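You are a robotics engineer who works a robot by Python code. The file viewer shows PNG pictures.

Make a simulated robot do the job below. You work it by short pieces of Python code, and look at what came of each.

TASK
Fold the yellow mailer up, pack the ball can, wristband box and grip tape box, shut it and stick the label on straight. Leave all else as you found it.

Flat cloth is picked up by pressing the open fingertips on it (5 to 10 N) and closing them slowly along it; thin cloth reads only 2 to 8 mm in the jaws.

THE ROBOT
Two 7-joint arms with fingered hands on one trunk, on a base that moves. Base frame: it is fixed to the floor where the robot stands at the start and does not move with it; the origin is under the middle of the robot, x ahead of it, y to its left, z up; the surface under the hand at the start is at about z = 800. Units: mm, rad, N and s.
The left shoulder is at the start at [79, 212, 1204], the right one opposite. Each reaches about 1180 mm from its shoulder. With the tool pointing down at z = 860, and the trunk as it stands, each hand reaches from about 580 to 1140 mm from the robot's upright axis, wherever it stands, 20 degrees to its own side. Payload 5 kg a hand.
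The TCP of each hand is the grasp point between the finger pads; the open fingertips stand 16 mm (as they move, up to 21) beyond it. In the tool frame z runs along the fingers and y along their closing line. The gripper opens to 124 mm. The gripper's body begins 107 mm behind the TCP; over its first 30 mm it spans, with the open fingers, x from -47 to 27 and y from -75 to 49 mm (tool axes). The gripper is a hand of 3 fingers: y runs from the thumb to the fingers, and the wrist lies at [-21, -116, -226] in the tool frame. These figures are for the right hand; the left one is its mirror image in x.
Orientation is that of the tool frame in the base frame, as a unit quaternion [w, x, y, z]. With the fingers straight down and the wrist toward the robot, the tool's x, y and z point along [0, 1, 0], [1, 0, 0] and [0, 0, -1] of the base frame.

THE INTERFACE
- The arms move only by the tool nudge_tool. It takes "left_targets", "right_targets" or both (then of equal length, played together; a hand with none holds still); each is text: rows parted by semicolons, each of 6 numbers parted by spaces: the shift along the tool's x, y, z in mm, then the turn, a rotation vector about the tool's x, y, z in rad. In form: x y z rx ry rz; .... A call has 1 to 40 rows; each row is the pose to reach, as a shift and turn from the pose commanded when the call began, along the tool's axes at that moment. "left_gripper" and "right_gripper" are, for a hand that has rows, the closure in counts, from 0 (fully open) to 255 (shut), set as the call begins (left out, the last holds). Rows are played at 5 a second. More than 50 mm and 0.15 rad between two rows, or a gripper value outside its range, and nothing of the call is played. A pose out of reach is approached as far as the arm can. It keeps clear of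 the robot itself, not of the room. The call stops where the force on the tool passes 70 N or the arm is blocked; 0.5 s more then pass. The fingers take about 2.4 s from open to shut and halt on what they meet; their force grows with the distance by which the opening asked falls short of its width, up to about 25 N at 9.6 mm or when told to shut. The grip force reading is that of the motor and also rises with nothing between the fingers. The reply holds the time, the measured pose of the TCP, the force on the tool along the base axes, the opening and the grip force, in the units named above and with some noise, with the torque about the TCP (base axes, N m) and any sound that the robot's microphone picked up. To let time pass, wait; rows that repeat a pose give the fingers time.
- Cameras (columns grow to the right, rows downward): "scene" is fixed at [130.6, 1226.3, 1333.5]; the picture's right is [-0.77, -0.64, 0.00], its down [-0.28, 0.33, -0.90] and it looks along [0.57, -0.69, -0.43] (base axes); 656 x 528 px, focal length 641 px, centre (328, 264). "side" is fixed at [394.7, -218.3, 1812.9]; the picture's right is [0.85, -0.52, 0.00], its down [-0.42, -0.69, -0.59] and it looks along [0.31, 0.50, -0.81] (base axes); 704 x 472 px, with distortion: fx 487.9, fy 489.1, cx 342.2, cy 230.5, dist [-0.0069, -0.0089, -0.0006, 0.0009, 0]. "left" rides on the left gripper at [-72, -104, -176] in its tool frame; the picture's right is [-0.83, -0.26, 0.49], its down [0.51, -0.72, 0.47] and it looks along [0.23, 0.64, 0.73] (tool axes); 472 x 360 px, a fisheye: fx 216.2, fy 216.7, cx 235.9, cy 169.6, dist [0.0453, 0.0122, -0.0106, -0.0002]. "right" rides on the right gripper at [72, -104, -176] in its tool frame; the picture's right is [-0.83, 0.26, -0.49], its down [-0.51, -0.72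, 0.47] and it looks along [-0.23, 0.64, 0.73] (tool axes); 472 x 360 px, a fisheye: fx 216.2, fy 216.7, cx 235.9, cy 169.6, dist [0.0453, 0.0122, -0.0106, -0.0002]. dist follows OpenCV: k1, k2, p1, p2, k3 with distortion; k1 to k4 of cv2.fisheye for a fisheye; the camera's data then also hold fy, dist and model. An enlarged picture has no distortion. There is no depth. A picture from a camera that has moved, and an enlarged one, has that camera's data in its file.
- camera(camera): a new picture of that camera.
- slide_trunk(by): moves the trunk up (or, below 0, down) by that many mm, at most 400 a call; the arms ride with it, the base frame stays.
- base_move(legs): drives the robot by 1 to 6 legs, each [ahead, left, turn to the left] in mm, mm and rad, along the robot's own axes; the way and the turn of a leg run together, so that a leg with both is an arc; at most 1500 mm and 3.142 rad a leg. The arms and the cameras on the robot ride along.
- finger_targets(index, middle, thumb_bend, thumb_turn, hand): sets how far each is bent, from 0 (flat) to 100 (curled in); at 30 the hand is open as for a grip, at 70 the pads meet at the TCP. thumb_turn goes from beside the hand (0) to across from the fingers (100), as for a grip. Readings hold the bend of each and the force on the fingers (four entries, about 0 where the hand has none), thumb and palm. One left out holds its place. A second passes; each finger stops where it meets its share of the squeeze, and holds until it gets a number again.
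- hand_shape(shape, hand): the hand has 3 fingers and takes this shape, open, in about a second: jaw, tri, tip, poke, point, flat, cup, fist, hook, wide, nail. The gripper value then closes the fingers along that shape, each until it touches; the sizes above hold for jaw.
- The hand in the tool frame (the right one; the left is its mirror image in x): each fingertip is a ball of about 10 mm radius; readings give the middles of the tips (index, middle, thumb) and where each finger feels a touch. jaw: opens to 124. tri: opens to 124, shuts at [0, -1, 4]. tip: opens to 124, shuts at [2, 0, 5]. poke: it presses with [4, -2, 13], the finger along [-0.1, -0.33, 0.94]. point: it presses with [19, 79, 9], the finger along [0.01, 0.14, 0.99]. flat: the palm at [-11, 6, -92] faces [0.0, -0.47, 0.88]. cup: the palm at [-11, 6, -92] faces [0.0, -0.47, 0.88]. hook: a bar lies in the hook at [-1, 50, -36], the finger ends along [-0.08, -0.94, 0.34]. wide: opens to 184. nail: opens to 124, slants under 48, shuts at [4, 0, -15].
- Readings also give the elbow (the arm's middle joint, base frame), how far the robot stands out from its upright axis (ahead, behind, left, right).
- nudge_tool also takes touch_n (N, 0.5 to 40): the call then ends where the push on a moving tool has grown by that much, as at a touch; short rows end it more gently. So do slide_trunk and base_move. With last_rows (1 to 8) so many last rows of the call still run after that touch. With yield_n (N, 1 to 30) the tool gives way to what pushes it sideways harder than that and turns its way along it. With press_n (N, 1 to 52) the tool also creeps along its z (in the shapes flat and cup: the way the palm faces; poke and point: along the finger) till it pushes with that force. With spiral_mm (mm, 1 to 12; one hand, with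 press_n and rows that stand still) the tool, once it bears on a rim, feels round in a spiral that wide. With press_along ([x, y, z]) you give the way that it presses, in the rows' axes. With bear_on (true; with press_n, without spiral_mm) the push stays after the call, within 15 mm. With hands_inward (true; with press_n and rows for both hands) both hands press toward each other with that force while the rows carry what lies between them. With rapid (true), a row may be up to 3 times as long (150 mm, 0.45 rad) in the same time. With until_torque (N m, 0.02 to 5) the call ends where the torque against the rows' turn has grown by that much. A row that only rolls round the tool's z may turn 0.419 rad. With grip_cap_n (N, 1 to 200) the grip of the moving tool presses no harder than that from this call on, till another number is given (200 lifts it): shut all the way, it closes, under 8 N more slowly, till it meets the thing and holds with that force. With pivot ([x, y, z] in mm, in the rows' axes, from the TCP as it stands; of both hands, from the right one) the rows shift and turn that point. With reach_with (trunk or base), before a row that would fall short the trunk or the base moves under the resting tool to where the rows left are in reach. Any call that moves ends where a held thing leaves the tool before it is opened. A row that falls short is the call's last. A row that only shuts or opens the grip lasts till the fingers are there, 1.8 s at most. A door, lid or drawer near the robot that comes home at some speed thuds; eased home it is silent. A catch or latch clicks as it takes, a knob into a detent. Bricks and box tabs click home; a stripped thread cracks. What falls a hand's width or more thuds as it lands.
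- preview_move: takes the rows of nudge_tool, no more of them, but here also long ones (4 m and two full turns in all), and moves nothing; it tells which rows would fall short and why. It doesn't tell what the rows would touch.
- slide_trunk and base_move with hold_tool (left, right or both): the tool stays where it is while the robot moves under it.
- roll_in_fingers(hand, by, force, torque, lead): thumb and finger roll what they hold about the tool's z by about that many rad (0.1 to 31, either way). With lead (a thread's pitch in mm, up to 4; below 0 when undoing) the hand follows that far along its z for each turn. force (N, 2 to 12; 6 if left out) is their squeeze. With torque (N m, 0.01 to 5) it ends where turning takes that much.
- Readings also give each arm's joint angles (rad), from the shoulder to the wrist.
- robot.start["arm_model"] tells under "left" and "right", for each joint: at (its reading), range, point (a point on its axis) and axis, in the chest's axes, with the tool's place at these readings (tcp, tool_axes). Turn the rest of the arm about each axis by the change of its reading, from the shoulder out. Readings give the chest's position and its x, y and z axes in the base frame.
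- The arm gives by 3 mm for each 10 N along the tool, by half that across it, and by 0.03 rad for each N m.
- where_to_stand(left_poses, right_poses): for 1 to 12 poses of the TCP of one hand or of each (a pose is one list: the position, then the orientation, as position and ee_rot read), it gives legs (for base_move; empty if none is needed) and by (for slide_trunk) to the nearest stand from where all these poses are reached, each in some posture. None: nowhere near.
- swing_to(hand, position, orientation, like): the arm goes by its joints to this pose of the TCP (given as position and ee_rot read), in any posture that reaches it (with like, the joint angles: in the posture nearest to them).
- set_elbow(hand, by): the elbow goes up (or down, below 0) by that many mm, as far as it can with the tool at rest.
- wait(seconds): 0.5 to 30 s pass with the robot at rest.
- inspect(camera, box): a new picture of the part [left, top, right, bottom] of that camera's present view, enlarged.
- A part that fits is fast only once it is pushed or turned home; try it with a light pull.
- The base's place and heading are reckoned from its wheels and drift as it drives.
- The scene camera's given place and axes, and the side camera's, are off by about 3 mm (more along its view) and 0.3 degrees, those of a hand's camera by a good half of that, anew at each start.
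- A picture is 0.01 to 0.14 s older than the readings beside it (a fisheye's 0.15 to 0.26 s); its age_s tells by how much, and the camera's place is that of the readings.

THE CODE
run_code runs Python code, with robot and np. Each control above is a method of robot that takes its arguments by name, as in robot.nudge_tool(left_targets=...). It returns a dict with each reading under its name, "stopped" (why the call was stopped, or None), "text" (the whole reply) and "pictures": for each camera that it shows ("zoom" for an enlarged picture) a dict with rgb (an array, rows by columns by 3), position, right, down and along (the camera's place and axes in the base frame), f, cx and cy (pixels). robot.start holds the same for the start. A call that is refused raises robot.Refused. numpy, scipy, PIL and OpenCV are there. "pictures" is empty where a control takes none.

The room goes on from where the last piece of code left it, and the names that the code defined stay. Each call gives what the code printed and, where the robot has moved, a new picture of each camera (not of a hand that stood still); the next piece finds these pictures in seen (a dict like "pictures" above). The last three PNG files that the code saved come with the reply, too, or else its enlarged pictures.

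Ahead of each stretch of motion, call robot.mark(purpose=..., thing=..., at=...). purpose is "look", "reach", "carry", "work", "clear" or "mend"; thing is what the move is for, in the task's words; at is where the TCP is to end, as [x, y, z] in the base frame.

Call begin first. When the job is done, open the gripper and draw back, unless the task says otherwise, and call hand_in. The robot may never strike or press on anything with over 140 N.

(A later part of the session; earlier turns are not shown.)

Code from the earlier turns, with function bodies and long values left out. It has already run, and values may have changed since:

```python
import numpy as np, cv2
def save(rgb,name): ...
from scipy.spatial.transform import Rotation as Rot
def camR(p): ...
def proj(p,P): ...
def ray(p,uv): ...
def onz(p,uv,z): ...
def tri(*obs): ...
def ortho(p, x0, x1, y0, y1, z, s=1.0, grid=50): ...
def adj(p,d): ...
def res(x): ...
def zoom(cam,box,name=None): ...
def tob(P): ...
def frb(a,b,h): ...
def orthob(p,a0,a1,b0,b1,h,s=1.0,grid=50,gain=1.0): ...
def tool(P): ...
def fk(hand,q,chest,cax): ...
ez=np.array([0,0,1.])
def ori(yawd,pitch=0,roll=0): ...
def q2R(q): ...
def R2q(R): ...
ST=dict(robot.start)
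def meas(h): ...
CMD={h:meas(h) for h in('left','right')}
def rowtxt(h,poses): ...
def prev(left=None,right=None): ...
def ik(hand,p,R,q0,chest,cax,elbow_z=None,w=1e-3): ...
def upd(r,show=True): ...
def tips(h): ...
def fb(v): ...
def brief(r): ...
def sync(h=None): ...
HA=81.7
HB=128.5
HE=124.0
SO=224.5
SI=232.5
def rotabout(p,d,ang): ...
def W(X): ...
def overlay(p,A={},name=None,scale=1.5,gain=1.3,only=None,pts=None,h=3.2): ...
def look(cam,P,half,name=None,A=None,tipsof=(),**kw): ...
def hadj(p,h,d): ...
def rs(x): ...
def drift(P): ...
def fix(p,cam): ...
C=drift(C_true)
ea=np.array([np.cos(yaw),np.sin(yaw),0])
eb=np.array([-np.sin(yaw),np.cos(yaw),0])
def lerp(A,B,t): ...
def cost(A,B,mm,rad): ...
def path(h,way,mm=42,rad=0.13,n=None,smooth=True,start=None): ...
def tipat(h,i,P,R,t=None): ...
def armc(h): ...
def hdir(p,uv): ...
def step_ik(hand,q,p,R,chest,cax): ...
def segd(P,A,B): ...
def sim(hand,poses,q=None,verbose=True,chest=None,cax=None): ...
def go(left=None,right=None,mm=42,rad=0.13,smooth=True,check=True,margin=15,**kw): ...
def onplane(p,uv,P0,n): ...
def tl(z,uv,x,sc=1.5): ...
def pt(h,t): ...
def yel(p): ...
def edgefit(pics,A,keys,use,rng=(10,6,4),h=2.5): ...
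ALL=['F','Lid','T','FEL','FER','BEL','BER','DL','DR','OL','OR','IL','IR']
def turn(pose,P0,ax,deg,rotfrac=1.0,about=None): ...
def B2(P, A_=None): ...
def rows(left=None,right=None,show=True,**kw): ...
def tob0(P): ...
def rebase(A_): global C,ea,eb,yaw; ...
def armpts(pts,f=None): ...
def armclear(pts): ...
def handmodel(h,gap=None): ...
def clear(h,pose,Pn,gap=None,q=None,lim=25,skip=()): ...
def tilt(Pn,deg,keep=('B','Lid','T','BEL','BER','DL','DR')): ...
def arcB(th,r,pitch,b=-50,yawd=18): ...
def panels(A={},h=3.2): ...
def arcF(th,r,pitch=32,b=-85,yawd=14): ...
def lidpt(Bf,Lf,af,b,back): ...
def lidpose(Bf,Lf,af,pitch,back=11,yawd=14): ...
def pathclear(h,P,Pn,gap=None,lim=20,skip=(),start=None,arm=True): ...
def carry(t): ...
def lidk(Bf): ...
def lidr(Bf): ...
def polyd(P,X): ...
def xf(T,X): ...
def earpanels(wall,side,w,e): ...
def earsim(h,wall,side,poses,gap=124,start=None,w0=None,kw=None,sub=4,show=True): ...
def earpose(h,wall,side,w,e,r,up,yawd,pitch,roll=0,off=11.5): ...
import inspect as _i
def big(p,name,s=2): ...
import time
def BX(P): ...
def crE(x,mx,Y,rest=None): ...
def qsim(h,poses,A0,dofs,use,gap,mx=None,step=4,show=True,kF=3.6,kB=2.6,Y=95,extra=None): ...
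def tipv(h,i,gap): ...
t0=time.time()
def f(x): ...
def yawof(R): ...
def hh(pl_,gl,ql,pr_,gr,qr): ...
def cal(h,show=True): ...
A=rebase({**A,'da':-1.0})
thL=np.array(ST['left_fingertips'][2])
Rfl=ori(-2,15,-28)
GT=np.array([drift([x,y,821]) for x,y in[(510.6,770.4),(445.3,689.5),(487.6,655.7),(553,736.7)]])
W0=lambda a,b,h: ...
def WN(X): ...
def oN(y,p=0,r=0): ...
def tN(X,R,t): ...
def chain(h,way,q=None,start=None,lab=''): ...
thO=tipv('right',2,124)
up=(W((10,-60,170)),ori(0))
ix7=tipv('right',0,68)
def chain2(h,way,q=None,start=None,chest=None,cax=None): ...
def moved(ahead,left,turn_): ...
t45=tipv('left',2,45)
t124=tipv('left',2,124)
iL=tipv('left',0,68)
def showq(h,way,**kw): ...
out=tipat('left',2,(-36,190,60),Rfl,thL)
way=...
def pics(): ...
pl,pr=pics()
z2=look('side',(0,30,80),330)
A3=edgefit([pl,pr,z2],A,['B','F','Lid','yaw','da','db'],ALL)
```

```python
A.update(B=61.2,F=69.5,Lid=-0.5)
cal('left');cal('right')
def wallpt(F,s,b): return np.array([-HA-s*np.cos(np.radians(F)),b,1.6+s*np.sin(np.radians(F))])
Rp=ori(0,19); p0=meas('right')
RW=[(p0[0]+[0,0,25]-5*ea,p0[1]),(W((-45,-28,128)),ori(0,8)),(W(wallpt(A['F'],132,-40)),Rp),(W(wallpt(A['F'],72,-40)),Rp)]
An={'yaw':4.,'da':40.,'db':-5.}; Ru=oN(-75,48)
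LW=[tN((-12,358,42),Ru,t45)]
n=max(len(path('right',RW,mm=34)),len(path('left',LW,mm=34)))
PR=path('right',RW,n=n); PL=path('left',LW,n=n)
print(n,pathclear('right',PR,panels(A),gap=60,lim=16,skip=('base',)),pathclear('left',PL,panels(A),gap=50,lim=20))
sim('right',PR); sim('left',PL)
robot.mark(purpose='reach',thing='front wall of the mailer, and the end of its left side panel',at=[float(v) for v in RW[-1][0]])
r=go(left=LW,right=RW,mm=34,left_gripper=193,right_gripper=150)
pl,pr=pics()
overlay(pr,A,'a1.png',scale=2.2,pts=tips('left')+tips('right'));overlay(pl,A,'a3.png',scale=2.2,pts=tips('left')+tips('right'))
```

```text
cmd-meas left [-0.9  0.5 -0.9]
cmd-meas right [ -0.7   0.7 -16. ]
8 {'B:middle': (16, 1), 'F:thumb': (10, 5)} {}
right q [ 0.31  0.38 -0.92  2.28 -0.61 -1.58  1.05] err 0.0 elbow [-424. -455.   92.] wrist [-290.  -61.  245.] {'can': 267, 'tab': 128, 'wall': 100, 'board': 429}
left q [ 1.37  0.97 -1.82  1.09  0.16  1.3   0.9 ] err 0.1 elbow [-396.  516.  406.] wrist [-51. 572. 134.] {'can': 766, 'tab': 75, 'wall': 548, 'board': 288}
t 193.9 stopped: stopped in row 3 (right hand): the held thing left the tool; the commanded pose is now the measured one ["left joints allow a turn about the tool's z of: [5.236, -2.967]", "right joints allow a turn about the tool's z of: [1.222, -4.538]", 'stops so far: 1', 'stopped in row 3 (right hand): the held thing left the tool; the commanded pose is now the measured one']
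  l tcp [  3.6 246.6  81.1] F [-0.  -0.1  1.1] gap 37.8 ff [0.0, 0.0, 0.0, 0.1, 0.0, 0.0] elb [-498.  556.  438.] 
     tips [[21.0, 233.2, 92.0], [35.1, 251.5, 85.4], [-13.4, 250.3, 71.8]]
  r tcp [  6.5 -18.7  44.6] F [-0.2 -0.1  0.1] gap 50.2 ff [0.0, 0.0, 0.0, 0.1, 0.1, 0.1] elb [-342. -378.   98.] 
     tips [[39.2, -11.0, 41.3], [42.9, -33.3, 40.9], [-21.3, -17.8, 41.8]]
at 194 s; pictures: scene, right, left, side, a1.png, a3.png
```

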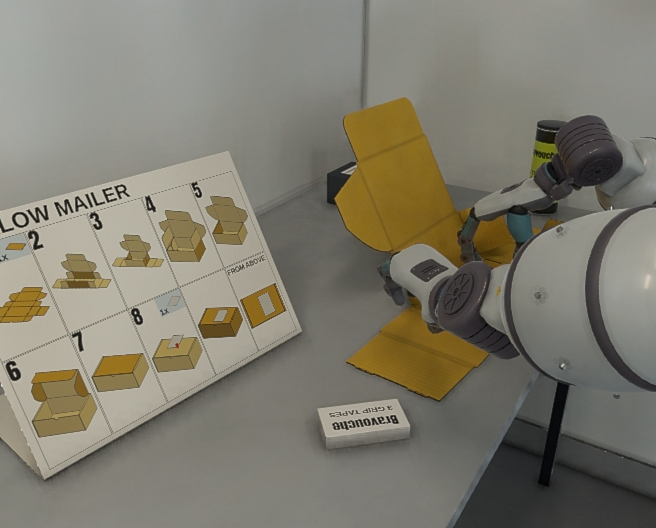

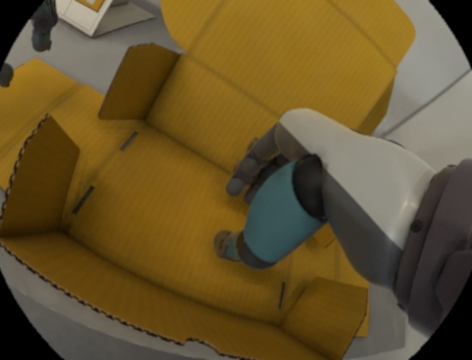

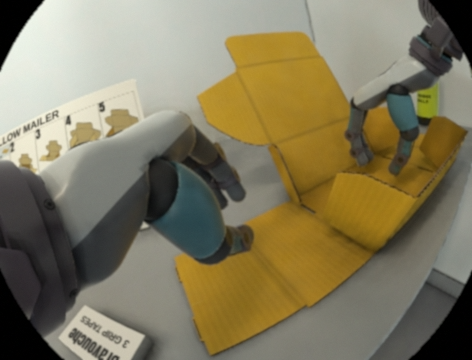

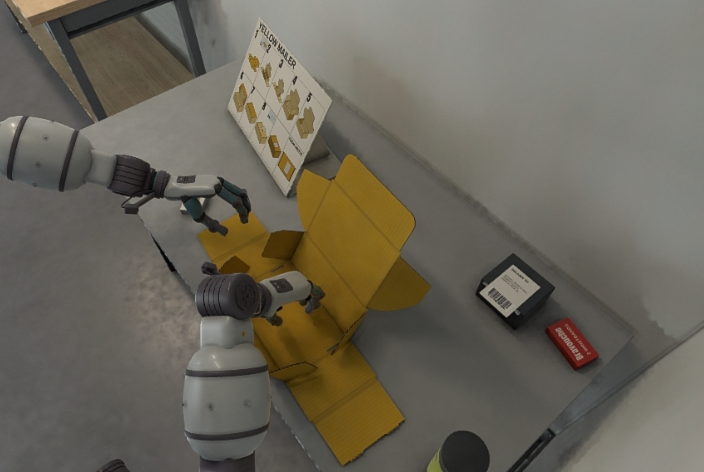

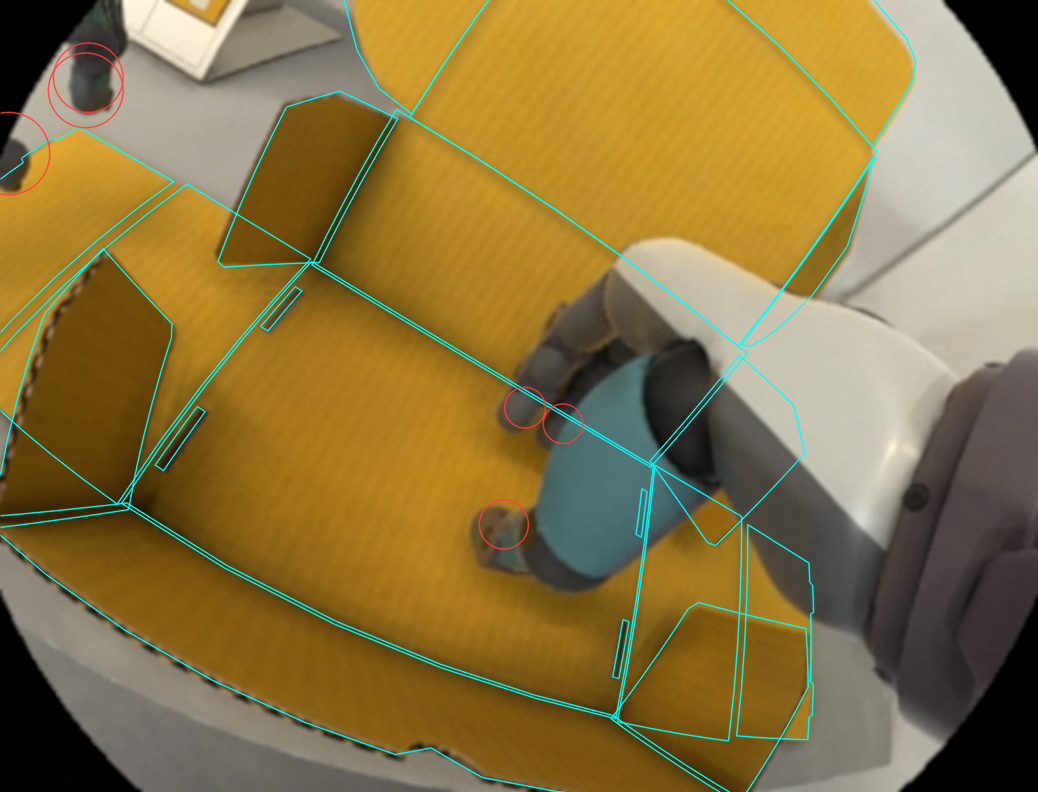

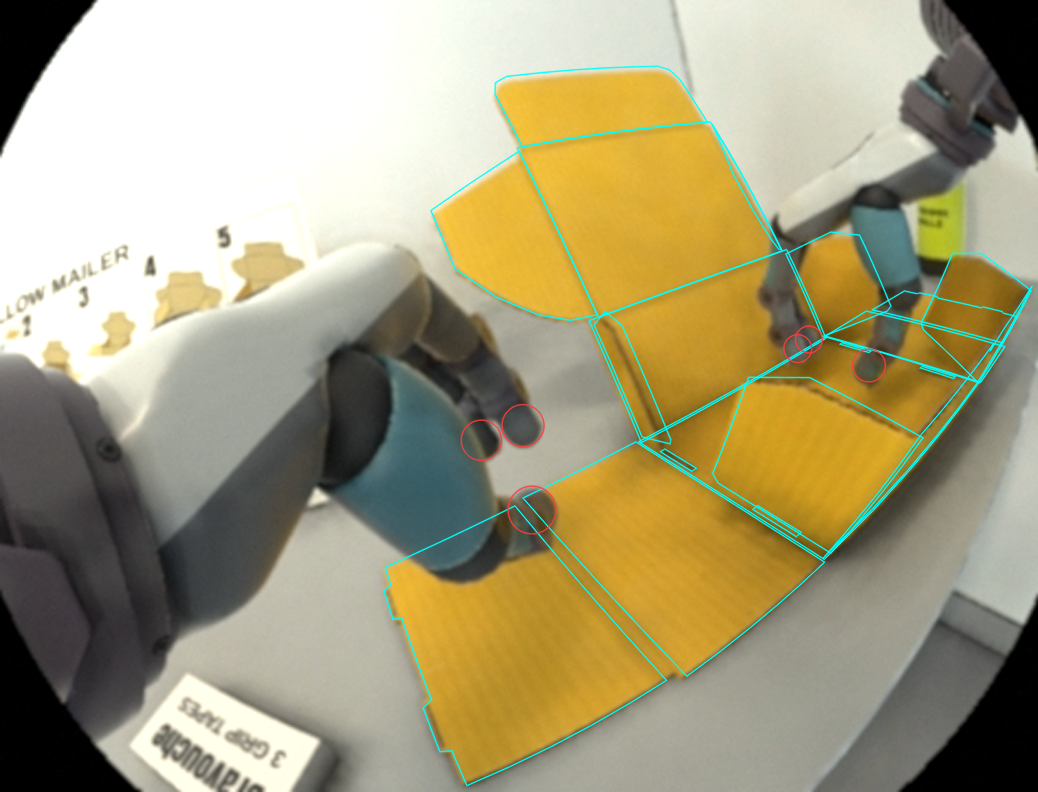

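```python
sync(); cal('left');cal('right')
r=go(left=LW,right=RW[1:],mm=34)
pl,pr=pics()
overlay(pr,A,'a1.png',scale=2.2,pts=tips('left')+tips('right'));overlay(pl,A,'a3.png',scale=2.2,pts=tips('left')+tips('right'))
```

```text
cmd-meas left [-1.  -3.  -2.7]
cmd-meas right [-3.5  1.3 -4. ]
t 196.9 stopped: None ["left joints allow a turn about the tool's z of: [6.283, -4.887]", "right joints allow a turn about the tool's z of: [1.047, -5.76]", 'stops so far: 1']
  l tcp [  9.9 333.5  69.8] F [-0.2 -0.3 -0.1] gap 44.5 ff [0.0, 0.0, 0.1, 0.0, 0.0, 0.0] elb [-395.  517.  404.] 
     tips [[10.1, 306.2, 90.7], [32.6, 314.8, 90.3], [3.7, 352.2, 42.4]]
  r tcp [-104.6  -40.8   70.6] F [-0.4 -0.9  0.1] gap 51.0 ff [0.0, 0.0, 0.1, 0.0, 0.0, 0.0] elb [-421. -455.   89.] 
     tips [[-69.0, -32.9, 77.3], [-69.9, -55.5, 77.1], [-138.3, -41.4, 55.8]]
at 197 s; pictures: scene, right, left, side, a1.png, a3.png
```

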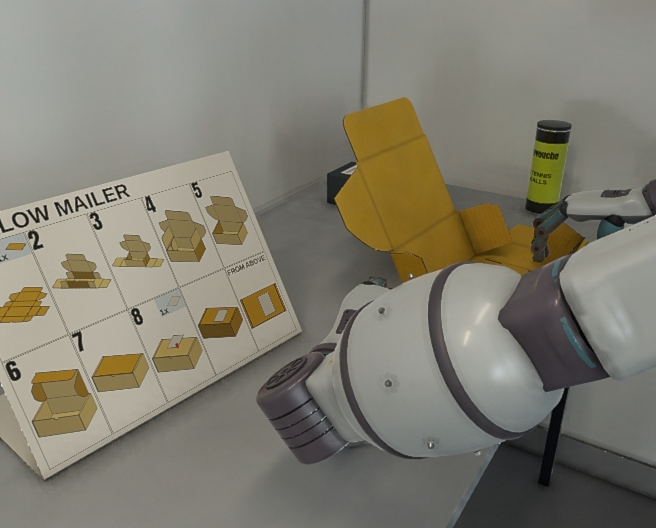

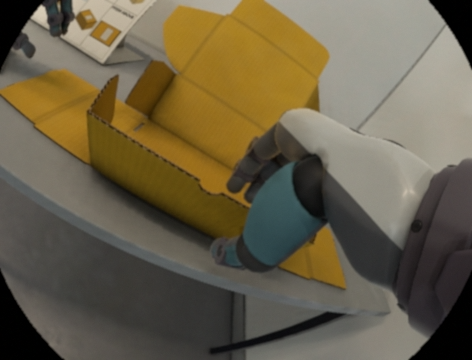

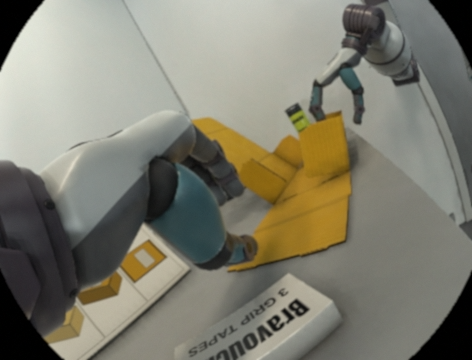

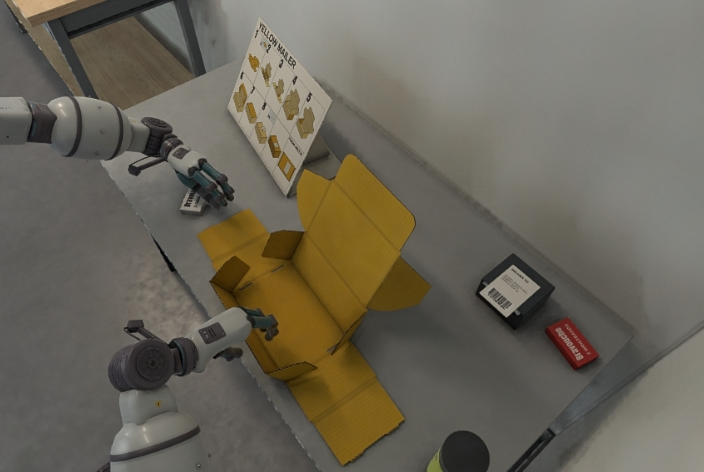

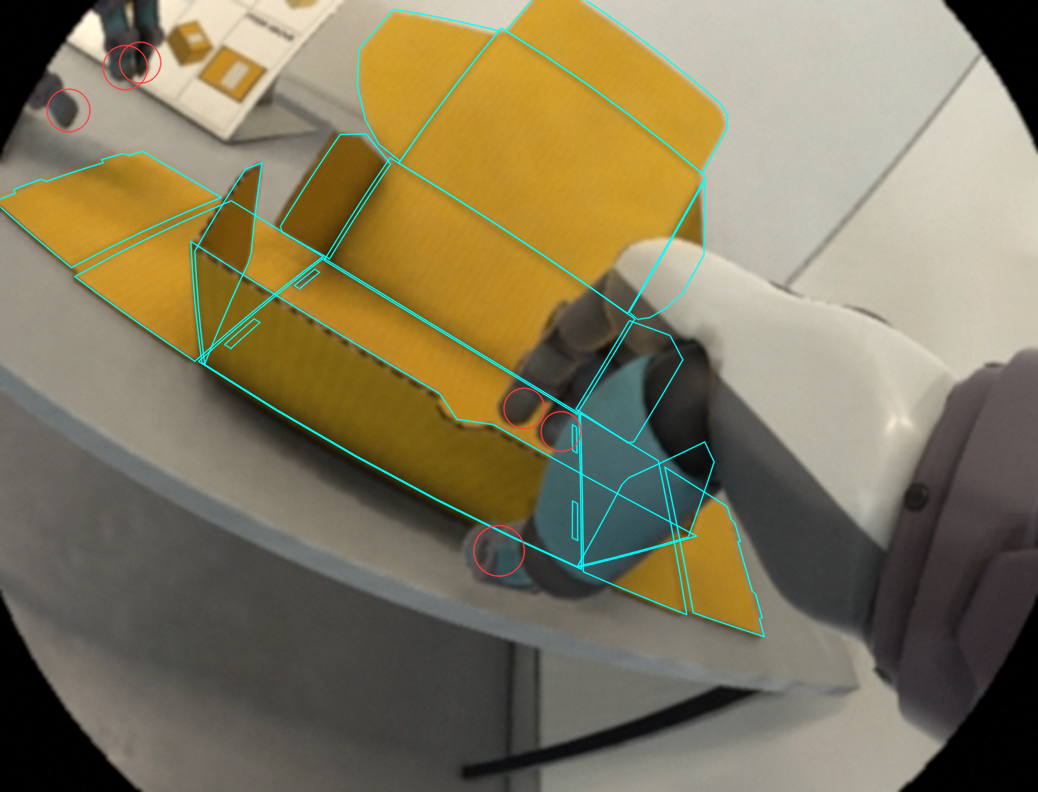

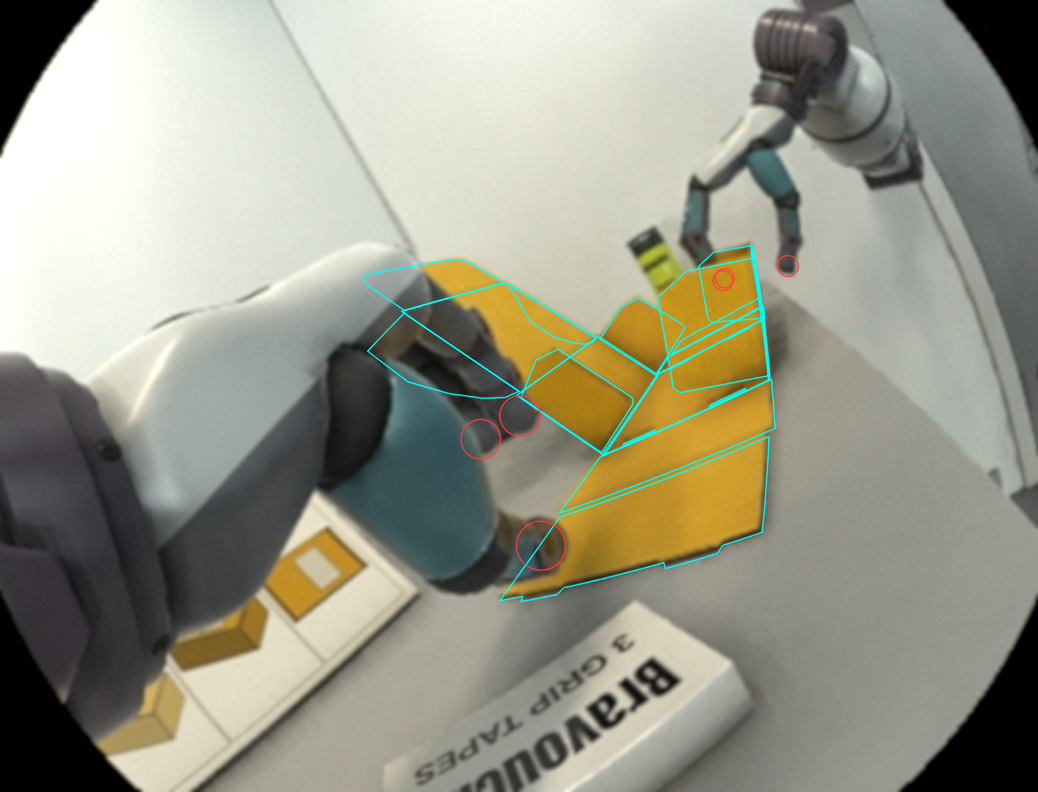

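```python
cal('right')
robot.mark(purpose='reach',thing='pinch the front wall',at=[float(v) for v in CMD['right'][0]])
r=rows(right=[CMD['right']],right_gripper=255,grip_cap_n=22)
G0=meas('right'); print(ST['right_gripper_force'])
Bm=np.eye(4); Bm[:3,:3]=np.array([ea,eb,ez]).T; Bm[:3,3]=C
def Tpl(An): T=rotabout([0,0,0],[0,0,1],An['yaw']); T[:3,3]=[An['da'],An['db'],0]; return T
def app(T,pose):
    Bm=np.eye(4); Bm[:3,:3]=np.array([ea,eb,ez]).T; Bm[:3,3]=C; M=Bm@T@np.linalg.inv(Bm); return (M[:3,:3]@pose[0]+M[:3,3],M[:3,:3]@pose[1])
def Ttilt(p,r_): return rotabout([HA,-HB,0],[0,1,0],p)@rotabout([HA,-HB,0],[1,0,0],r_)
def Tw(dF): return rotabout([-HA,0,1.6],[0,1,0],dF)
def Amix(t): return {k:v*t for k,v in An.items()}
way=[app(Tpl(Amix(t))@Ttilt(9*u,4*u)@Tw(5*u),G0) for t,u in((0.1,0.5),(0.5,0.9),(1,1))]
print([tob(w[0]).round(0) for w in way])
```

```text
cmd-meas right [-0.3  1.4 -0. ]
t 200.0 stopped: None ["right joints allow a turn about the tool's z of: [1.047, -5.76]", 'stops so far: 1']
  l tcp [ 10.  333.5  69.3] F [-0.  -0.1  0.5] gap 44.5 ff [0.1, 0.0, 0.0, 0.0, 0.0, 0.0] elb [-396.  515.  402.] 
     tips [[10.3, 306.2, 90.1], [32.8, 314.7, 89.8], [3.9, 352.3, 42.0]]
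  r tcp [-105.1  -41.2   70.6] F [0.1 0.4 0. ] gap 0.0 ff [15.3, 7.3, 0.0, 0.1, 21.7, 0.0] elb [-424. -455.   91.] 
     tips [[-100.0, -36.8, 67.1], [-99.2, -56.5, 67.5], [-116.8, -43.3, 63.7]]
22.3
[array([-91., -45.,  89.]), array([-65., -51., 102.]), array([-41., -57., 106.])]
at 200 s; pictures: scene, right, side
```

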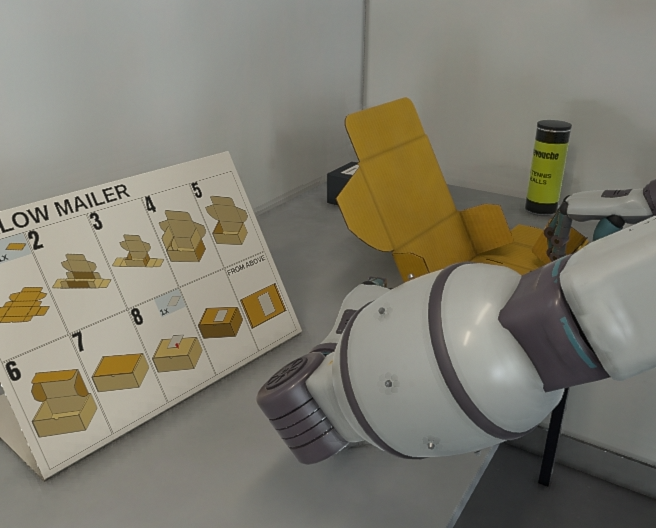

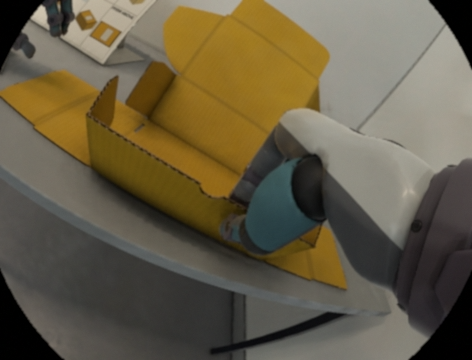

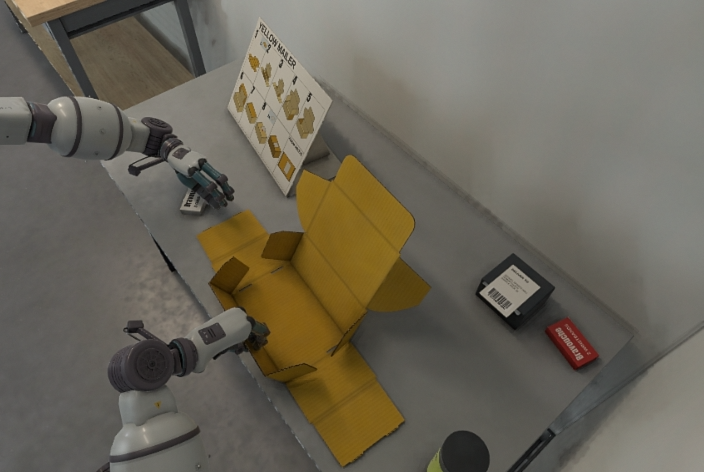

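```python
pl,pr=pics(); z2=look('side',(0,0,80),360)
A3=edgefit([pl,pr,z2],A,['B','F','yaw','da','db'],ALL); A0p=dict(A3)
Tcur=Tpl(A3)
def carry(An_,p=0,r_=0,dF=0): return app(Tpl(An_)@Ttilt(p,r_)@Tw(dF)@np.linalg.inv(Tcur),G0)
def mix(a_,b_,t): return {k:a_[k]+(b_[k]-a_[k])*t for k in('yaw','da','db')}
way=[carry(mix(A3,An,t),9*u,4*u,5*u) for t,u in((0.1,0.5),(0.5,0.9),(1,1))]
robot.mark(purpose='work',thing='tilt the mailer so that its left side panel lifts',at=[float(v) for v in way[-1][0]])
r=go(right=way,mm=12,rad=0.05)
_pan0=panels
def panT(A_,T,h=3.2): return {n:xf(T,X) for n,X in _pan0({**A_,'yaw':0,'da':0,'db':0,'tilt':0},h).items()}
def panels(A={},h=3.2):
    if 'roll' in A: return panT(A,Tpl(A)@Ttilt(A.get('tilt',0),A['roll']),h)
    return _pan0(A,h)
At={**A,**An,'tilt':9,'roll':4,'F':A3['F']+5,'B':56,'OL':-2,'OR':4}
pl,pr=pics(); z2=look('side',(40,0,80),360)
At=edgefit([pl,pr,z2],At,['B','F','yaw','da','db','tilt','roll','OL'],ALL)
overlay(pr,At,'a1.png',scale=2.2,pts=tips('left')+tips('right'));overlay(pl,At,'a3.png',scale=2.2,pts=tips('left')+tips('right')); overlay(z2,At,'a2.png',scale=1.5)
print(panels(At,0)['IL'].round(0))
```

```text
fit {'B': 60.7, 'F': 68.68, 'yaw': -0.14, 'da': -2.69, 'db': -0.76} 598 med 0.75
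t 202.1 stopped: None ["right joints allow a turn about the tool's z of: [1.222, -4.712]", 'stops so far: 1']
  l tcp [ 10.  333.5  69.3] F [ 0.8  0.2 -0.3] gap 44.5 ff [0.0, 0.1, 0.0, 0.0, 0.0, 0.0] elb [-396.  515.  402.] 
     tips [[10.2, 306.2, 90.1], [32.7, 314.7, 89.8], [3.8, 352.3, 42.0]]
  r tcp [-38.9 -57.  105.1] F [-0.6 -0.3  0.1] gap 0.0 ff [12.3, 7.3, 0.1, 0.0, 19.5, 0.0] elb [-354. -439.  106.] 
     tips [[-35.5, -48.2, 101.1], [-33.2, -71.1, 100.2], [-51.8, -57.1, 101.3]]
fit {'B': 55.26, 'F': 77.54, 'yaw': 4.15, 'da': 26.32, 'db': -3.08, 'tilt': 14.87, 'roll': 0.43, 'OL': -0.62} 544 med 1.05
[[-64. 223.  43.]
 [-68. 317.  42.]
 [-50. 319.  37.]
 [-49. 324.  37.]
 [-25. 326.  30.]
 [-22. 321.  30.]
 [ 34. 325.  15.]
 [ 35. 330.  14.]
 [ 59. 332.   8.]
 [ 62. 327.   7.]
 [ 79. 328.   3.]
 [ 89. 235.   2.]]
at 202 s; pictures: scene, right, side, a1.png, a3.png, a2.png
```

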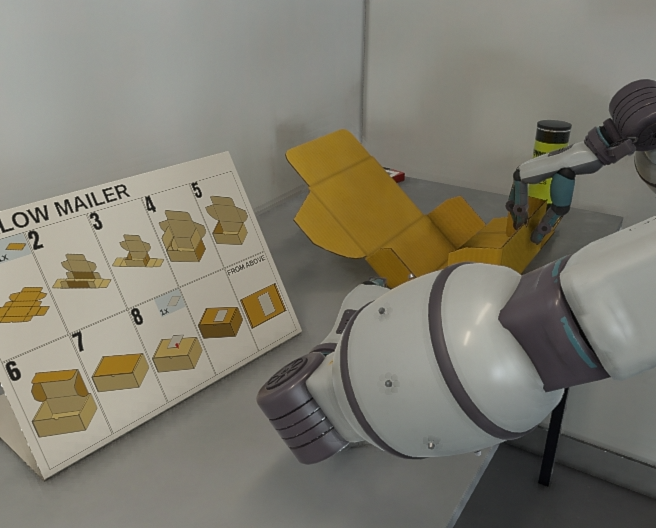

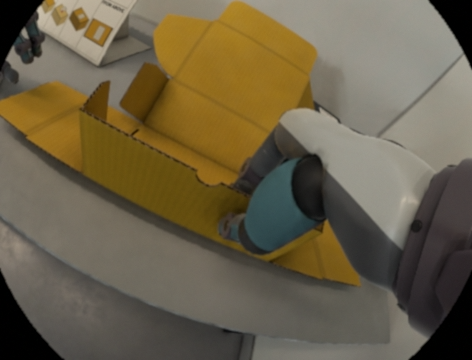

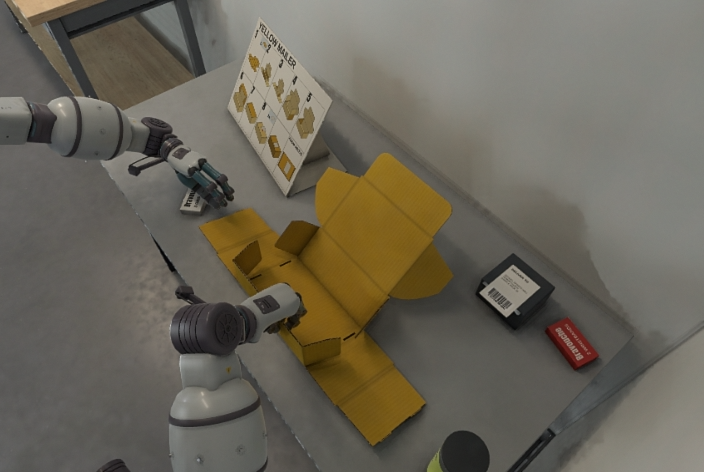

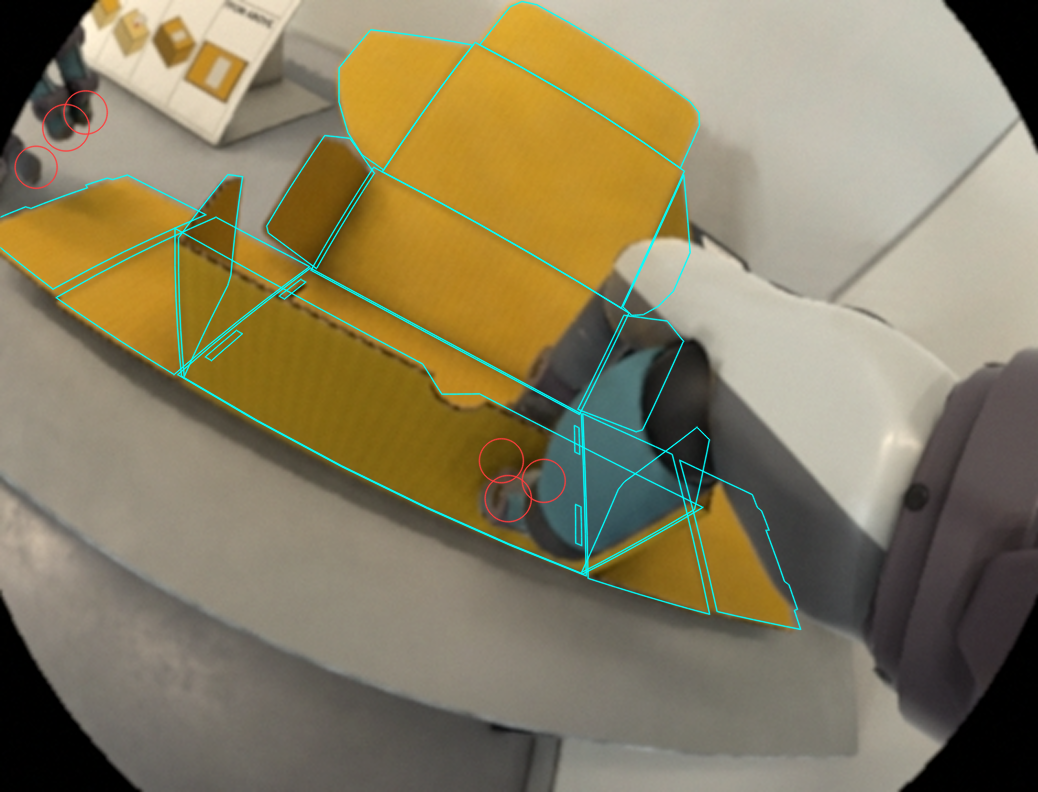

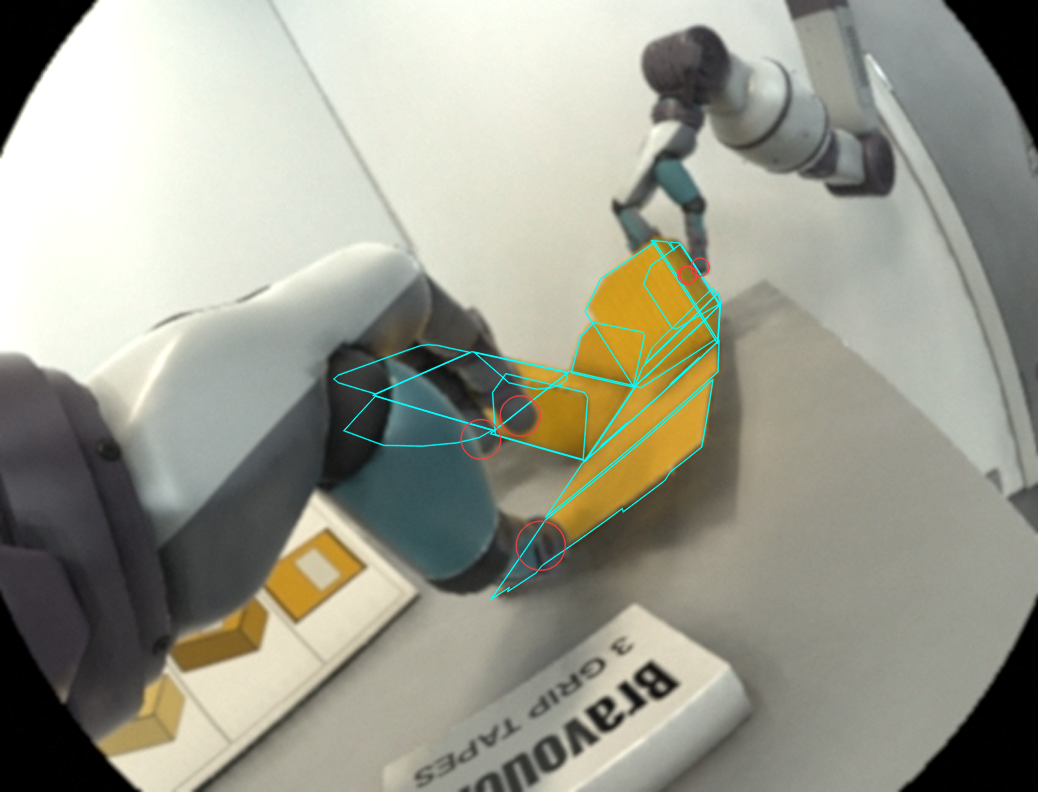

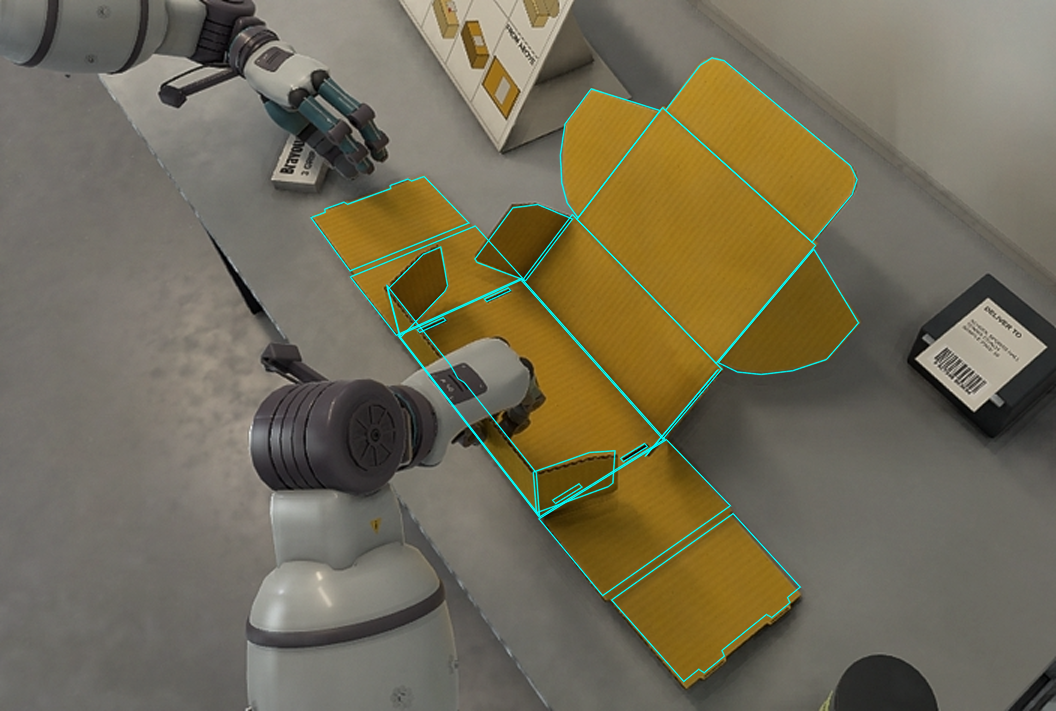

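```python
from matplotlib.path import Path as MPath
def sideT(s,O,S,I):
    TO=rotabout([0,s*HB,1.6],[s,0,0],O); TS=TO@rotabout([0,s*SO,1.6],[s,0,0],S); TI=TS@rotabout([0,s*SI,1.6],[s,0,0],I); return TO,TS,TI
def innerpt(s,O,S,I,a,r,off):   # off>0: on the outer (unprinted-down) face
    return xf(sideT(s,O,S,I)[2],np.array([[a,s*(SI+r),1.6-off]]))[0]
eg=np.array([(u,v) for u in np.arange(3.3,95,6.5) for v in np.arange(2,79,5.4) if u<=94.3-max(v-53,0)*0.6]+[(94.3,v) for v in np.arange(2,54,4)]+[(94.3-(v-53)*.6,v) for v in np.arange(53,79,4)])
def earpts(wall,s,w,e):
    sa=-1 if wall=='F' else 1; Tw_=rotabout([-HA,0,1.6],[0,1,0],w) if wall=='F' else rotabout([HA,0,1.6],[0,-1,0],w)
    return xf(Tw_@rotabout([0,s*HE,1.6],[s,0,0],e),np.c_[sa*(HA+eg[:,0]),s*(HE+eg[:,1]),np.full(len(eg),1.6)])
def sideextra(n,A0,floor=True):
    s=1 if n=='L' else -1
    def ex(Pn,d):
        g=lambda k:d.get(k,A0.get(k,0.)); Ts=sideT(s,g('O'+n),g('S'+n),g('I'+n)); pen=0
        E=np.vstack([earpts('F',s,g('F'),g('FE'+n)),earpts('B',s,g('B'),g('BE'+n))])
        for T,lo,hi,w in zip(Ts,(HB,SO,SI),(SO,SI,326.5),(83,80,78)):
            X=xf(np.linalg.inv(T),E); m=(s*X[:,1]>lo)&(s*X[:,1]<hi)&(np.abs(X[:,0])<w)&(X[:,2]>-9)
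            if m.any(): pen+=min((X[m,2]-1.6-2.9).min(),0)**2
        if floor:
            tb=xf(Ts[2],np.array([[0,s*331.5,1.6]]))[0]
            if abs(s*tb[1]-121)>1.5: pen+=min(tb[2]-3.2,0)**2
        return pen
    return ex
Ru=ori(-75,48); tL=np.array(ST['left_fingertips'][2]); print(tL)
Af={**A,'yaw':0,'da':0,'db':0,'F':76,'B':61,'OL':8}
prof=[(9,3,82,48),(20,10,80,46),(32,14,78,42),(46,15,76,36),(60,15,76,30),(75,15,76,24),(88,16,76,18),(95,22,76,14),(96,26,76,12)]
PU=[tipat('left',2,innerpt(1,O,f_,f_,-62+min(i*8,42),r_,11.6),ori(-79,p),tL) for i,(O,f_,r_,p) in enumerate(prof)]
print([BX(p[0]+p[1]@tL).round(0).tolist() for p in PU])
t0=time.time()
o,mx=qsim('left',[(PU[0][0]-[0,0,12],PU[0][1])]+PU,Af,['OL','SL','IL','FEL','BEL','B'],['OL','IL','FEL','BEL','Lid','DL'],45,mx={'FEL':133,'BEL':133},extra=sideextra('L',Af),step=5); print(time.time()-t0)
```

```text
Traceback (most recent call last):
  File "code109", line 2, in <module>
    from matplotlib.path import Path as MPath
ModuleNotFoundError: No module named 'matplotlib'
at 202 s; pictures: none, as the robot has not moved
```

```python
def sideT(s,O,S,I):
    TO=rotabout([0,s*HB,1.6],[s,0,0],O); TS=TO@rotabout([0,s*SO,1.6],[s,0,0],S); TI=TS@rotabout([0,s*SI,1.6],[s,0,0],I); return TO,TS,TI
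def innerpt(s,O,S,I,a,r,off):   # off>0: on the outer face
    return xf(sideT(s,O,S,I)[2],np.array([[a,s*(SI+r),1.6-off]]))[0]
eg=np.array([(u,v) for u in np.arange(3.3,95,6.5) for v in np.arange(2,79,5.4) if u<=94.3-max(v-53,0)*0.6]+[(94.3,v) for v in np.arange(2,54,4)]+[(94.3-(v-53)*.6,v) for v in np.arange(53,79,4)])
def earpts(wall,s,w,e):
    sa=-1 if wall=='F' else 1; Tw_=rotabout([-HA,0,1.6],[0,1,0],w) if wall=='F' else rotabout([HA,0,1.6],[0,-1,0],w)
    return xf(Tw_@rotabout([0,s*HE,1.6],[s,0,0],e),np.c_[sa*(HA+eg[:,0]),s*(HE+eg[:,1]),np.full(len(eg),1.6)])
def sideextra(n,A0,floor=True):
    s=1 if n=='L' else -1
    def ex(Pn,d):
        g=lambda k:d.get(k,A0.get(k,0.)); Ts=sideT(s,g('O'+n),g('S'+n),g('I'+n)); pen=0
        for E in(earpts('F',s,g('F'),g('FE'+n)),earpts('B',s,g('B'),g('BE'+n))):
          for T,lo,hi,w in zip(Ts,(HB,SO,SI),(SO,SI,326.5),(83,80,78)):
            X=(E-T[:3,3])@T[:3,:3]; m=(s*X[:,1]>lo)&(s*X[:,1]<hi)&(np.abs(X[:,0])<w)&(X[:,2]>-9)
            if m.any(): pen+=min((X[m,2]-1.6-(2.9 if lo!=SO else 1.5)).min(),0)**2
        if floor:
            tb=xf(Ts[2],np.array([[0,s*331.5,1.6]]))[0]
            if abs(s*tb[1]-121)>1.5: pen+=min(tb[2]-3.2,0)**2
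        return pen
    return ex
Ru=ori(-75,48); tL=np.array(ST['left_fingertips'][2]); print(tL)
Af={**A,'yaw':0,'da':0,'db':0,'F':76,'B':61,'OL':14}
prof=[(9,3,82,48),(20,10,80,46),(32,14,78,42),(46,15,76,36),(60,15,76,30),(75,15,76,24),(88,16,76,18),(95,22,76,14),(96,26,76,12)]
PU=[tipat('left',2,innerpt(1,O,f_,f_,-52+min(i*6,32),r_,11.6),ori(-79,p),tL) for i,(O,f_,r_,p) in enumerate(prof)]
print([BX(p[0]+p[1]@tL).round(0).tolist() for p in PU])
t0=time.time()
o,mx=qsim('left',[(PU[0][0]-[0,0,3],PU[0][1])]+PU,Af,['OL','SL','IL','FEL','BEL','B'],['OL','IL','FEL','BEL','Lid','DL'],45,mx={'FEL':133,'BEL':133},extra=sideextra('L',Af),step=5); print(time.time()-t0)
```

```text
[  0.4 -33.5   3.7]
[[-52.0, 313.0, 28.0], [-46.0, 294.0, 81.0], [-40.0, 265.0, 120.0], [-34.0, 229.0, 149.0], [-28.0, 190.0, 168.0], [-22.0, 145.0, 179.0], [-20.0, 102.0, 177.0], [-20.0, 67.0, 163.0], [-20.0, 56.0, 154.0]]
1 OL 9 SL 5 IL 4 FEL 76 BEL 76 B 61 ['IL:thumb4 h39 -0']
2 OL 4 SL 2 IL 2 FEL 76 BEL 76 B 61 []
3 OL 4 SL 2 IL 2 FEL 76 BEL 76 B 61 []
4 OL 4 SL 2 IL 2 FEL 76 BEL 76 B 61 []
5 OL 4 SL 2 IL 2 FEL 76 BEL 76 B 61 []
6 OL 4 SL 2 IL 2 FEL 76 BEL 76 B 61 []
7 OL 4 SL 2 IL 2 FEL 76 BEL 76 B 61 []
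8 OL 4 SL 2 IL 2 FEL 76 BEL 76 B 61 []
9 OL 4 SL 2 IL 2 FEL 76 BEL 76 B 61 []
2.1883738040924072
at 202 s; pictures: none, as the robot has not moved
```

```python
sub=[lerp(PU[0],PU[1],t) for t in np.linspace(0,1,9)]
o,mx=qsim('left',[(PU[0][0]-[0,0,3],PU[0][1])]+sub,Af,['OL','SL','IL'],['OL','IL'],45,step=5)
print(panels({**Af,'OL':20,'SL':10,'IL':10})['IL'].round(0)[:4])
```

```text
1 OL 9 SL 5 IL 4 ['IL:thumb4 h39 -0']
2 OL 4 SL 2 IL 2 ['IL:thumb0 h35 3']
3 OL 4 SL 2 IL 2 []
4 OL 4 SL 2 IL 2 []
5 OL 4 SL 2 IL 2 []
6 OL 4 SL 2 IL 2 []
7 OL 4 SL 2 IL 2 []
8 OL 4 SL 2 IL 2 []
9 OL 4 SL 2 IL 2 []
[[-79. 225.  40.]
 [-76. 297. 100.]
 [-58. 297. 100.]
 [-56. 300. 103.]]
at 202 s; pictures: none, as the robot has not moved
```

```python
src=_i.getsource(qsim).replace("extra=None):","extra=None,bd=5):").replace("bounds=[(v-5,v+5) for v in x]","bounds=[(v-b_,v+b_) for v,b_ in zip(x,[bd if k[0] in 'OSI' else 5 for k in dofs])]").replace("panels({**A_,**dict(zip(dofs,x))})","panels({**A_,**dict(zip(dofs,x))},1.6)").replace("panels({**A_,**d})","panels({**A_,**d},1.6)").replace("min(Pn[k][:,2].min()-3.2,0)","min(Pn[k][:,2].min()-3.2,0)")
exec(src)
Af['OL']=10; Af['SL']=4; Af['IL']=4
t0=time.time()
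o,mx=qsim('left',[(PU[0][0]-[0,0,1],PU[0][1])]+PU,Af,['OL','SL','IL','FEL','BEL','B'],['OL','IL','FEL','BEL','Lid','DL'],45,mx={'FEL':133,'BEL':133},extra=sideextra('L',Af),step=3,bd=1.6); print(time.time()-t0)
```

```text
1 OL 9 SL 6 IL 5 FEL 74 BEL 74 B 61 ['IL:thumb4 h39 -0']
2 OL 21 SL 10 IL 9 FEL 76 BEL 76 B 61 ['IL:thumb0 h81 -0']
3 OL 31 SL 16 IL 14 FEL 76 BEL 76 B 61 ['IL:thumb0 h120 -0']
4 OL 40 SL 22 IL 20 FEL 76 BEL 76 B 61 ['IL:thumb0 h148 -0']
5 OL 46 SL 29 IL 27 FEL 76 BEL 76 B 61 ['IL:thumb0 h168 -0']
6 OL 28 SL 22 IL 20 FEL 76 BEL 76 B 61 []
7 OL 20 SL 15 IL 15 FEL 76 BEL 76 B 61 []
8 OL 20 SL 15 IL 15 FEL 76 BEL 76 B 61 []
9 OL 20 SL 15 IL 15 FEL 76 BEL 76 B 61 []
42.60067939758301
at 202 s; pictures: none, as the robot has not moved
```

```python
prof=[(9,4,82,48),(20,9,77,47),(32,13,70,44),(46,19,63,36),(60,23,59,28),(75,25,58,18),(86,28,58,10),(94,31,58,6)]
PU=[tipat('left',2,innerpt(1,O,f_,f_,-52+min(i*7,35),r_,11.6),ori(-79,p),tL) for i,(O,f_,r_,p) in enumerate(prof)]
print([BX(p[0]+p[1]@tL).round(0).tolist() for p in PU])
t0=time.time()
o,mx=qsim('left',[(PU[0][0]-[0,0,1],PU[0][1])]+PU,Af,['OL','SL','IL','FEL','BEL','B'],['OL','IL','FEL','BEL','Lid','DL'],45,mx={'FEL':133,'BEL':133},extra=sideextra('L',Af),step=3,bd=1.6); print(time.time()-t0)
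```

```text
[[-52.0, 313.0, 31.0], [-45.0, 294.0, 77.0], [-38.0, 263.0, 111.0], [-31.0, 217.0, 139.0], [-24.0, 172.0, 153.0], [-17.0, 128.0, 156.0], [-17.0, 93.0, 150.0], [-17.0, 69.0, 138.0]]
1 OL 10 SL 5 IL 5 FEL 76 BEL 76 B 61 ['IL:thumb4 h42 0']
2 OL 20 SL 10 IL 9 FEL 76 BEL 76 B 61 ['IL:thumb0 h77 -0']
3 OL 31 SL 15 IL 13 FEL 76 BEL 76 B 61 ['IL:thumb0 h111 -0']
4 OL 44 SL 22 IL 20 FEL 76 BEL 76 B 61 ['IL:thumb0 h139 -0']
5 OL 52 SL 32 IL 29 FEL 77 BEL 76 B 61 ['IL:thumb0 h152 -1']
6 OL 48 SL 45 IL 43 FEL 76 BEL 76 B 61 ['IL:thumb0 h156 -1']
7 OL 28 SL 25 IL 25 FEL 76 BEL 76 B 61 []
8 OL 23 SL 19 IL 19 FEL 76 BEL 76 B 61 []
47.88461112976074
at 202 s; pictures: none, as the robot has not moved
```

```python
cal('left')
Ru=ori(-72,49)
way=[tipat('left',2,(-56,346,26),Ru,tL),tipat('left',2,(-53,332,15),Ru,tL),tipat('left',2,(-45,305,13.5),Ru,tL)]
P=path('left',way,mm=16)
tape={'tape':BX(GT)}
print(pathclear('left',P,{**panels(At,1.6),**tape},gap=45,lim=20))
print([BX(p[0]+p[1]@tL).round(0).tolist() for p in P])
Ph,rad,N=handmodel('left',45); S=BX(P[-1][0]+Ph@P[-1][1].T); print('low',(S[:,2]-rad).min())
```

```text
cmd-meas left [-0.7  1.3  1. ]
{'IL:thumb': (-1, 7), 'tape:thumb': (9, 3), 'IL:index': (13, 6), 'IL:middle': (19, 6)}
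[[-11.0, 352.0, 39.0], [-25.0, 350.0, 35.0], [-39.0, 348.0, 31.0], [-52.0, 344.0, 25.0], [-53.0, 333.0, 17.0], [-49.0, 319.0, 14.0], [-45.0, 305.0, 14.0]]
low 4.057891871525612
at 202 s; pictures: scene, side
```

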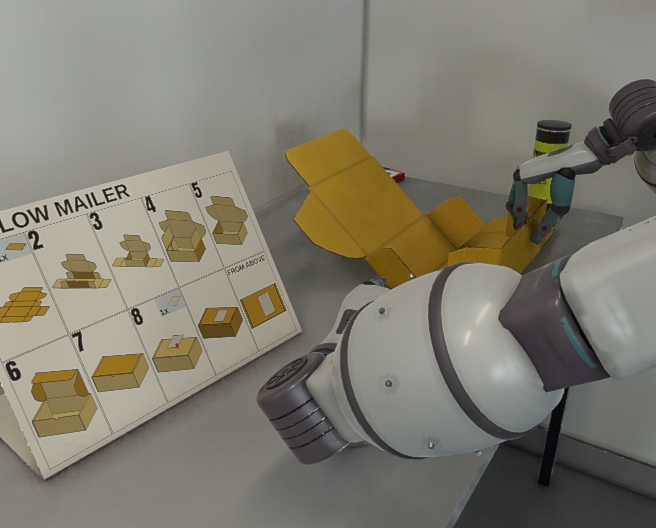

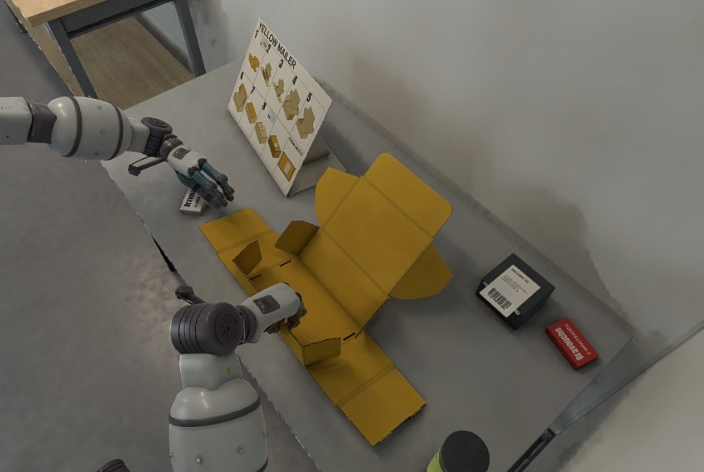

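```python
for uv in[(637,603),(733,660),(384,766)]: print(tob(onz(pl,np.array(uv)/2.2,821)).round(0))
print(tob(onz(pl,np.array((752,708))/2.2,800)).round(0))
```

```text
[-40. 377.  21.]
[-80. 411.  21.]
[ 30. 453.  21.]
[-78. 411.   0.]
at 202 s; pictures: none, as the robot has not moved
```

```python
way=[tipat('left',2,(-56,343,29),Ru,tL),tipat('left',2,(-53,330,16),Ru,tL),tipat('left',2,(-46,305,14),Ru,tL)]
robot.mark(purpose='reach',thing='under the left side panel of the mailer',at=[float(v) for v in way[-1][0]])
r=go(left=way,mm=16)
pl,pr=pics()
overlay(pl,At,'a3.png',scale=2.2,pts=tips('left')); look('right',(-50,310,30),90,'a1.png',At,tipsof=('left',),scale=1.5)
```

```text
t 204.8 stopped: None ["left joints allow a turn about the tool's z of: [6.283, -1.571]", 'stops so far: 1']
  l tcp [-40.9 287.5  41.1] F [ 0.3 -0.1 -0.2] gap 44.5 ff [0.0, 0.1, 0.0, 0.1, 0.0, 0.0] elb [-428.  525.  400.] 
     tips [[-41.2, 260.6, 62.5], [-18.6, 268.8, 62.2], [-46.5, 305.8, 13.3]]
  r tcp [-39.2 -57.3 105.5] F [ 1.2  1.1 -0.4] gap 0.0 ff [14.9, 7.5, 0.0, 0.0, 22.0, 0.0] elb [-357. -444.  107.] 
     tips [[-35.3, -51.0, 101.7], [-33.5, -71.4, 100.6], [-51.5, -58.0, 101.4]]
at 205 s; pictures: scene, left, side, a3.png, a1.png
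```

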